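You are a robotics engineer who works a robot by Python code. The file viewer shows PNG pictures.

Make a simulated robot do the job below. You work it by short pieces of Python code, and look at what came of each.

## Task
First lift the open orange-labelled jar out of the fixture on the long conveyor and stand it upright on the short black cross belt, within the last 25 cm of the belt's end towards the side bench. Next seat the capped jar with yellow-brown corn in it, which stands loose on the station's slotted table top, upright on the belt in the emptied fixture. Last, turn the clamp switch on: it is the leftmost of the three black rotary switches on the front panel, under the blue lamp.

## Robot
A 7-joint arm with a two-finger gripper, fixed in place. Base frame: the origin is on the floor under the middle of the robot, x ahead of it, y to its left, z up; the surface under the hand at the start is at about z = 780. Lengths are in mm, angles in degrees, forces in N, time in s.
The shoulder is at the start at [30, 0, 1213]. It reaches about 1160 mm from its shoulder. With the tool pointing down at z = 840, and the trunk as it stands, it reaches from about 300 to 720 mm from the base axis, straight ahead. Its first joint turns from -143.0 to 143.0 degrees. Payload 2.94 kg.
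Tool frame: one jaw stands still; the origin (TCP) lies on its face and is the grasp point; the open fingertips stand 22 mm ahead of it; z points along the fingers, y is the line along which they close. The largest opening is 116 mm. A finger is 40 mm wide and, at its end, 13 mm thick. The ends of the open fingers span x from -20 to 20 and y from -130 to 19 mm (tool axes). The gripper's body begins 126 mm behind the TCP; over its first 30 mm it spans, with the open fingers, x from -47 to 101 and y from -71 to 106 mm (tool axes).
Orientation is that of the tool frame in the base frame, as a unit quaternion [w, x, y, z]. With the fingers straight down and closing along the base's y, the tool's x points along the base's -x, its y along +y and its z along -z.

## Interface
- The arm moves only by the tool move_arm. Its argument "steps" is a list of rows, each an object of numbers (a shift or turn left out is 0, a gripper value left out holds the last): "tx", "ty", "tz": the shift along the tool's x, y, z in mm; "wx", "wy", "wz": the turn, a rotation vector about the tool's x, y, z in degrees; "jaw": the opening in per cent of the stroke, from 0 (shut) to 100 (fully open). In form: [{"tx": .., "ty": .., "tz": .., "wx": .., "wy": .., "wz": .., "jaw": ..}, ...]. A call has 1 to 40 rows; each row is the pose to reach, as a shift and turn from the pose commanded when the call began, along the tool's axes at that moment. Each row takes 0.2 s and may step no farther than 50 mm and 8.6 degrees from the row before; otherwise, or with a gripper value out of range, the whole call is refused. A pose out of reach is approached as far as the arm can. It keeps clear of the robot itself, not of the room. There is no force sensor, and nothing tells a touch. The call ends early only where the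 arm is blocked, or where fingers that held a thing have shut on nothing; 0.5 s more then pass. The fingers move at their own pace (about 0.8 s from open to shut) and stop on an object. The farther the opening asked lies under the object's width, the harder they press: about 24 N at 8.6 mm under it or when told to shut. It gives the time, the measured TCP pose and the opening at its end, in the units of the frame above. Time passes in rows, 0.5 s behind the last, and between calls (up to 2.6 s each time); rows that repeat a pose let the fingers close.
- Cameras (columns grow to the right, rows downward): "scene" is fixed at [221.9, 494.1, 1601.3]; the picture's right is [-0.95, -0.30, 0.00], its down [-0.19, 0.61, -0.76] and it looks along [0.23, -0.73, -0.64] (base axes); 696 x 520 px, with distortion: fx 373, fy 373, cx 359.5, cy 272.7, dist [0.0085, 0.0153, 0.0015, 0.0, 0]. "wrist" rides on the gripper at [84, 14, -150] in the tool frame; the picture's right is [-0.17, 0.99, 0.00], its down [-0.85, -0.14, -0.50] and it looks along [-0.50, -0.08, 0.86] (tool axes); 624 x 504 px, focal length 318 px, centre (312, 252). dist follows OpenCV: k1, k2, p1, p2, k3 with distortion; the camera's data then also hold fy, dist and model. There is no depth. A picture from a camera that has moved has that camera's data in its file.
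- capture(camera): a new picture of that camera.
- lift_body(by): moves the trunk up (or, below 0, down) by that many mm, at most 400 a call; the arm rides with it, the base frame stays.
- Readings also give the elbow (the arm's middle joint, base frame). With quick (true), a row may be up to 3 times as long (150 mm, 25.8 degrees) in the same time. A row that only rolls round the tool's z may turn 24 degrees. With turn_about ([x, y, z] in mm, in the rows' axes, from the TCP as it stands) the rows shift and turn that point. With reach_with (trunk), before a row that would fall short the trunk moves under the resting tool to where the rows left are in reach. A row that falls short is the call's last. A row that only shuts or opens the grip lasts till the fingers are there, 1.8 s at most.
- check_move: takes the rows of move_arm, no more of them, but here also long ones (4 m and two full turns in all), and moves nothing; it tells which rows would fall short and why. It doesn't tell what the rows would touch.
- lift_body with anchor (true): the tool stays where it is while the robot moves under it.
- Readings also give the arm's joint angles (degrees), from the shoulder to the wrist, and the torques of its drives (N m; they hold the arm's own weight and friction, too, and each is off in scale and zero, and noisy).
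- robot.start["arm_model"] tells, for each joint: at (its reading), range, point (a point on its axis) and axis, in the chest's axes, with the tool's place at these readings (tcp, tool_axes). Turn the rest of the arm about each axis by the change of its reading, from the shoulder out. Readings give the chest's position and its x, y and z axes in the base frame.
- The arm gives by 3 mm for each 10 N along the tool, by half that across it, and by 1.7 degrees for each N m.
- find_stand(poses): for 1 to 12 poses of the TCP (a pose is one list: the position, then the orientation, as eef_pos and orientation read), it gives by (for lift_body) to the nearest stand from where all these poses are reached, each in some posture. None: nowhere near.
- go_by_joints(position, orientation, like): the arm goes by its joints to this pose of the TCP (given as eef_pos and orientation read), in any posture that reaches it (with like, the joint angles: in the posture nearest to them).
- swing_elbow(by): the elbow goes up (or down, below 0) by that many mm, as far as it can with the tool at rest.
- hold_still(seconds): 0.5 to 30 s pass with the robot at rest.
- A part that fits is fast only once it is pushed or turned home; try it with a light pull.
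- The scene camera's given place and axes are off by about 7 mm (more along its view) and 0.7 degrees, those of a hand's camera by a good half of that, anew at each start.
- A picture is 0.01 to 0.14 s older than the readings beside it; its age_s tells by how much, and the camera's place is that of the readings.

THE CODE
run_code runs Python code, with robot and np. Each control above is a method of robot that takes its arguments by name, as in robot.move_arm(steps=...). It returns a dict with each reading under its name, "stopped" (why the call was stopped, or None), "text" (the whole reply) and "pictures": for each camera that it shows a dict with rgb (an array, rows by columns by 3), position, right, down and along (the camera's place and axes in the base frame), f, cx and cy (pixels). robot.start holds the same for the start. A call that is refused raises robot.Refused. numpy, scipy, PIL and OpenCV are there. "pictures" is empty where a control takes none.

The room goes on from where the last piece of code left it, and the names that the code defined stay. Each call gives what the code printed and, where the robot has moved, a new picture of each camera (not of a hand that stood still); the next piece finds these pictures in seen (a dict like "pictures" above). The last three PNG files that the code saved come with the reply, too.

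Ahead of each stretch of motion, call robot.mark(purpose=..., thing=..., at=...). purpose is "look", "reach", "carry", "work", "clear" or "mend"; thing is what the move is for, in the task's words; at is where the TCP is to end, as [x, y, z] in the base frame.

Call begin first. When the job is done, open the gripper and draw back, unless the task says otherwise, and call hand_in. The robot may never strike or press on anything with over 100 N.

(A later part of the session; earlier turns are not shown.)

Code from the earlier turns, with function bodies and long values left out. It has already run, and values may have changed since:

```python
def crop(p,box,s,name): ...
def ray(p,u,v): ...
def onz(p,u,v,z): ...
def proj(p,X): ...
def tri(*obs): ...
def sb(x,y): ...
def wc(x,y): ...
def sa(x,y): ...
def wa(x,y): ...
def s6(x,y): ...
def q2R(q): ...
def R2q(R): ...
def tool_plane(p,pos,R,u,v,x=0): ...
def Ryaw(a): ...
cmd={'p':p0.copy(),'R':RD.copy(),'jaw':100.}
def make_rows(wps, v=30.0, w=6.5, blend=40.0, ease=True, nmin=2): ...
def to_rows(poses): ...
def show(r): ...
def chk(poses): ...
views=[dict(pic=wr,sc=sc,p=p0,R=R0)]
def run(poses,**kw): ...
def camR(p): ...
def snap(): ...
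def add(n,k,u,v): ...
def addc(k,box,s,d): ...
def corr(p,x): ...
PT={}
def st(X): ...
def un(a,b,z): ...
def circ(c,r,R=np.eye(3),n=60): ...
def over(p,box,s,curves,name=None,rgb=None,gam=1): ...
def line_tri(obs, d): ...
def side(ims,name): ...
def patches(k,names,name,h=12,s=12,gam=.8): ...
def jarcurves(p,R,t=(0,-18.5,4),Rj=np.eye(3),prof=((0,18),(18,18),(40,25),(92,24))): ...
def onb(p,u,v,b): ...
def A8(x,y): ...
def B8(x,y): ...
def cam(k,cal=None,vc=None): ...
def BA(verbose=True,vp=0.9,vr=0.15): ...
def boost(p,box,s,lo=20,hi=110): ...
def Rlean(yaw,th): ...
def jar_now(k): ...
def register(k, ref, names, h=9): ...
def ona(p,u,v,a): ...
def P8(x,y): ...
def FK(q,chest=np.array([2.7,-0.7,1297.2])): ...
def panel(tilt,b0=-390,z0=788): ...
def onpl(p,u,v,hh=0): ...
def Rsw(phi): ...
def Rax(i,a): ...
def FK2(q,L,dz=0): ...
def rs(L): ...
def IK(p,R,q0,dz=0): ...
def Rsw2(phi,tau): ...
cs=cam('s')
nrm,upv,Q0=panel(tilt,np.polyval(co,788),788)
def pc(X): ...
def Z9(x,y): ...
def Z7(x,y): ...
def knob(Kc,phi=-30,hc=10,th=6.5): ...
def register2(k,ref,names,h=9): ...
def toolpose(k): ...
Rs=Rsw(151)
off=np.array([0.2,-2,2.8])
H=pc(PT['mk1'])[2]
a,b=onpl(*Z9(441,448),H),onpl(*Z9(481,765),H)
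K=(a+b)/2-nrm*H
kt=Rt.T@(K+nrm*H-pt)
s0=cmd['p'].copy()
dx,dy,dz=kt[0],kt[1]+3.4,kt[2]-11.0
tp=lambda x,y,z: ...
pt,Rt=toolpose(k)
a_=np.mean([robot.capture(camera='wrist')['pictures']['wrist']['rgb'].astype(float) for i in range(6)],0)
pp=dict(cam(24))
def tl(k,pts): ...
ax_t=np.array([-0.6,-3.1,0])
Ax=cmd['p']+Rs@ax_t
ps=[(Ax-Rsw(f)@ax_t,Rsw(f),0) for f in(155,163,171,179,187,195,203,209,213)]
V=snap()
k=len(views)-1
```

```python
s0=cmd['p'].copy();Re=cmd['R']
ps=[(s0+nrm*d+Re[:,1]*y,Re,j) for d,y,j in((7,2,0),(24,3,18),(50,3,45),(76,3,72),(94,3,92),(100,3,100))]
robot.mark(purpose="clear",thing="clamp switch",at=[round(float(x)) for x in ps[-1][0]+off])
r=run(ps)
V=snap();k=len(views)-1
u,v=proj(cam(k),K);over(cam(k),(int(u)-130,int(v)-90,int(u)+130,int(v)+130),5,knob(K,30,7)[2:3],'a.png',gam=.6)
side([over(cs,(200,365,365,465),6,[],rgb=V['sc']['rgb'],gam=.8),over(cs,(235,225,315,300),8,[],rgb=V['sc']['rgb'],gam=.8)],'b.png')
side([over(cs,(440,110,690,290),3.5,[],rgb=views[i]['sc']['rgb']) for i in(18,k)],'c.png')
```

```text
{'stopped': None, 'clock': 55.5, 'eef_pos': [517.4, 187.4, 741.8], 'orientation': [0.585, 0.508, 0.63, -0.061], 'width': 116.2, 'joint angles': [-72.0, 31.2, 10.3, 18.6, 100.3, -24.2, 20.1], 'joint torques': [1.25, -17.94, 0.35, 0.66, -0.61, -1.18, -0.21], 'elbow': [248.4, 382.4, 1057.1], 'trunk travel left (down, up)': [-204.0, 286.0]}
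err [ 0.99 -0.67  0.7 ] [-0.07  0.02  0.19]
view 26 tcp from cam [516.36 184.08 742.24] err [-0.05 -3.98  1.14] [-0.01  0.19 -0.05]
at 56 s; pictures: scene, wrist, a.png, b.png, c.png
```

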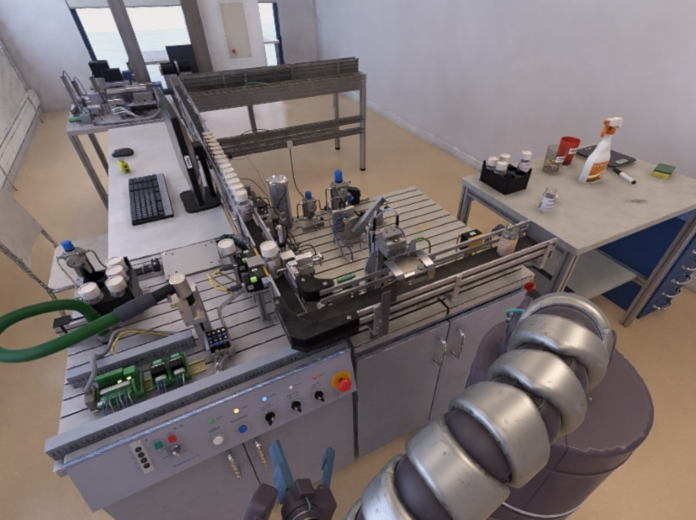

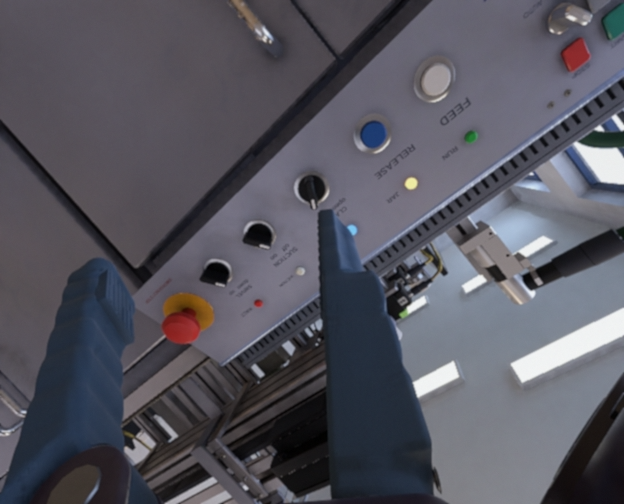

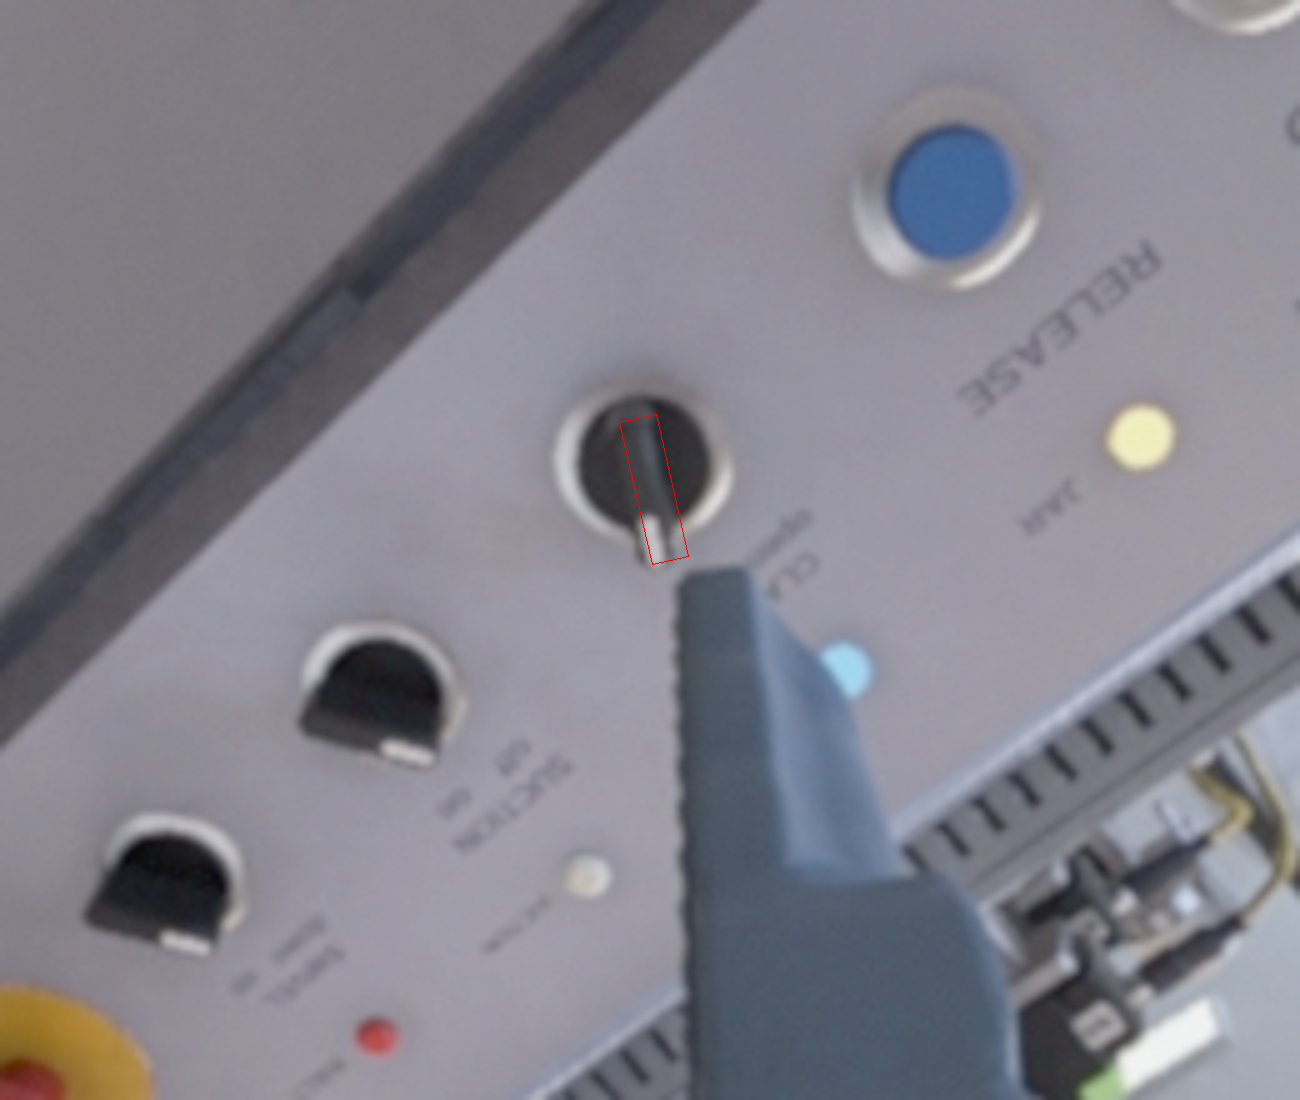

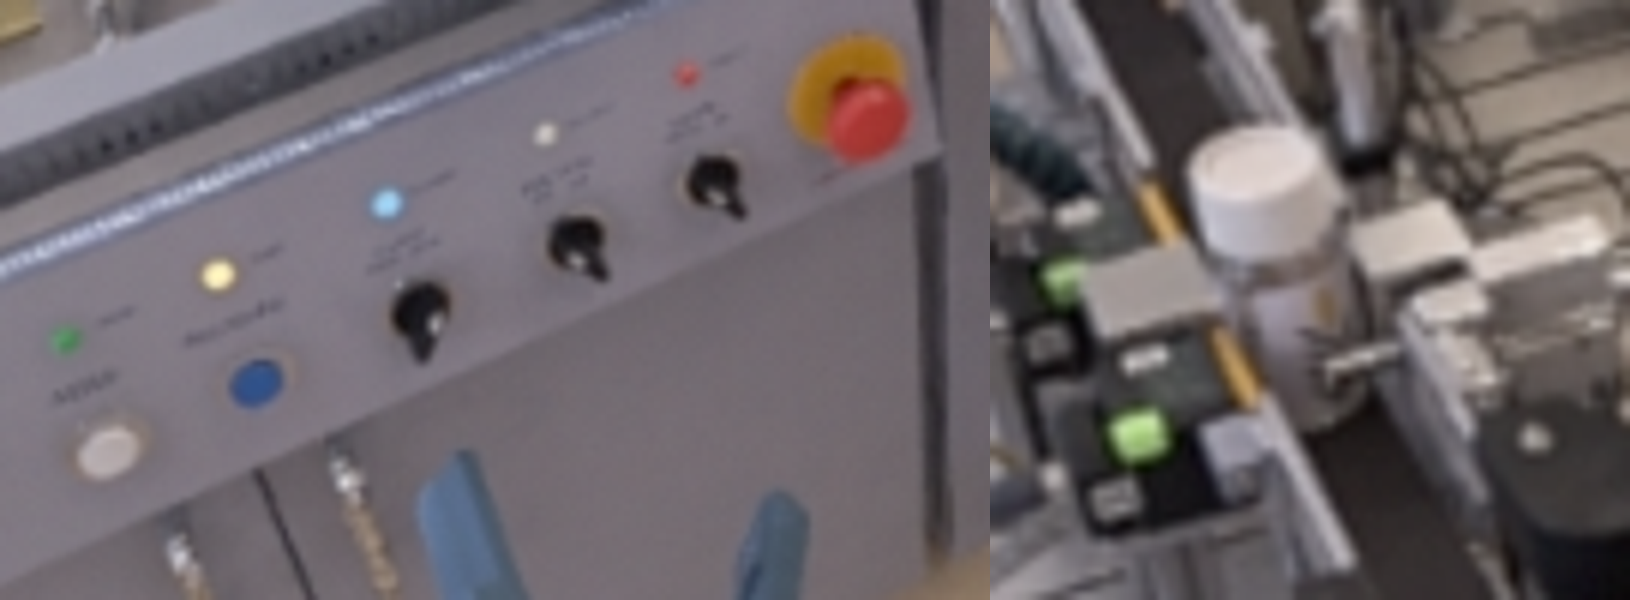

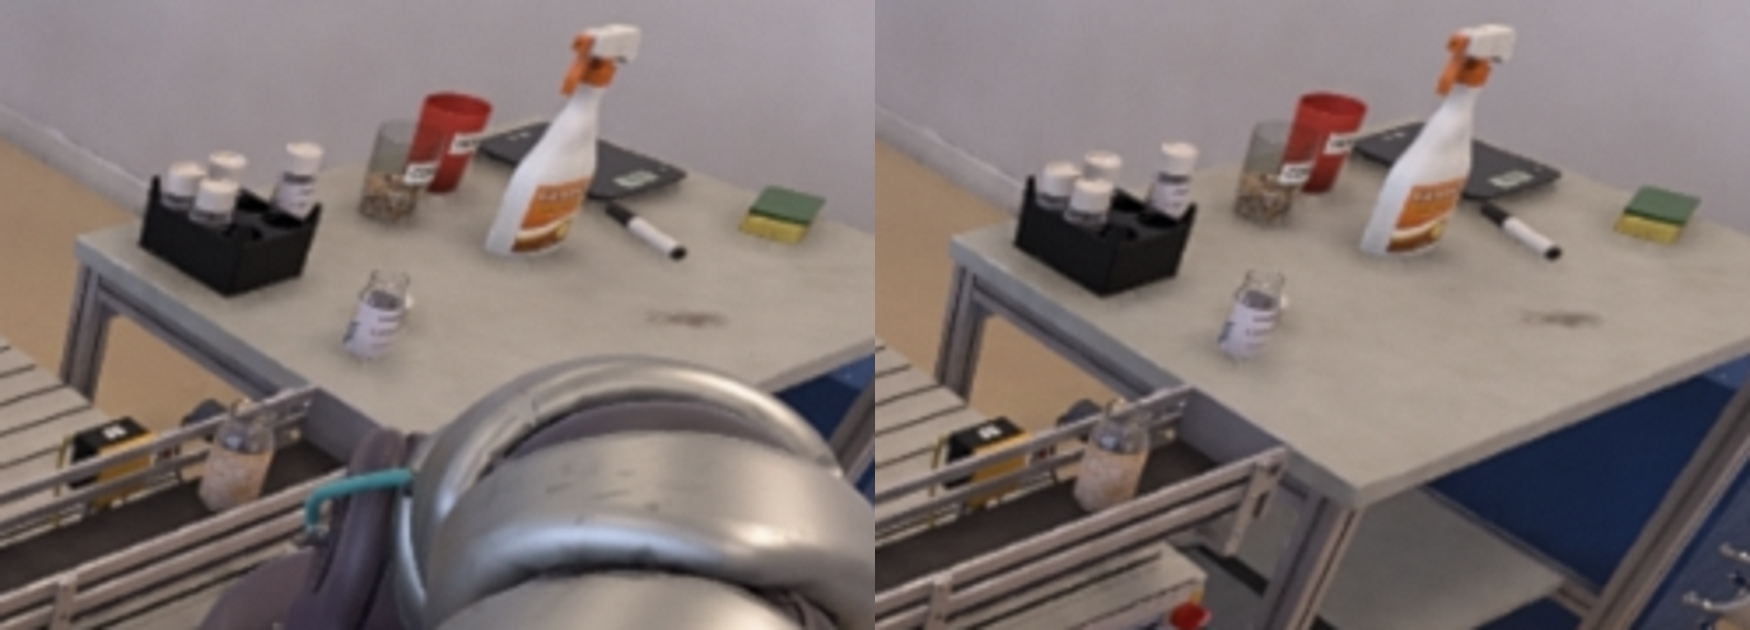

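Request:
hand_in()

```text
Handed in.
```

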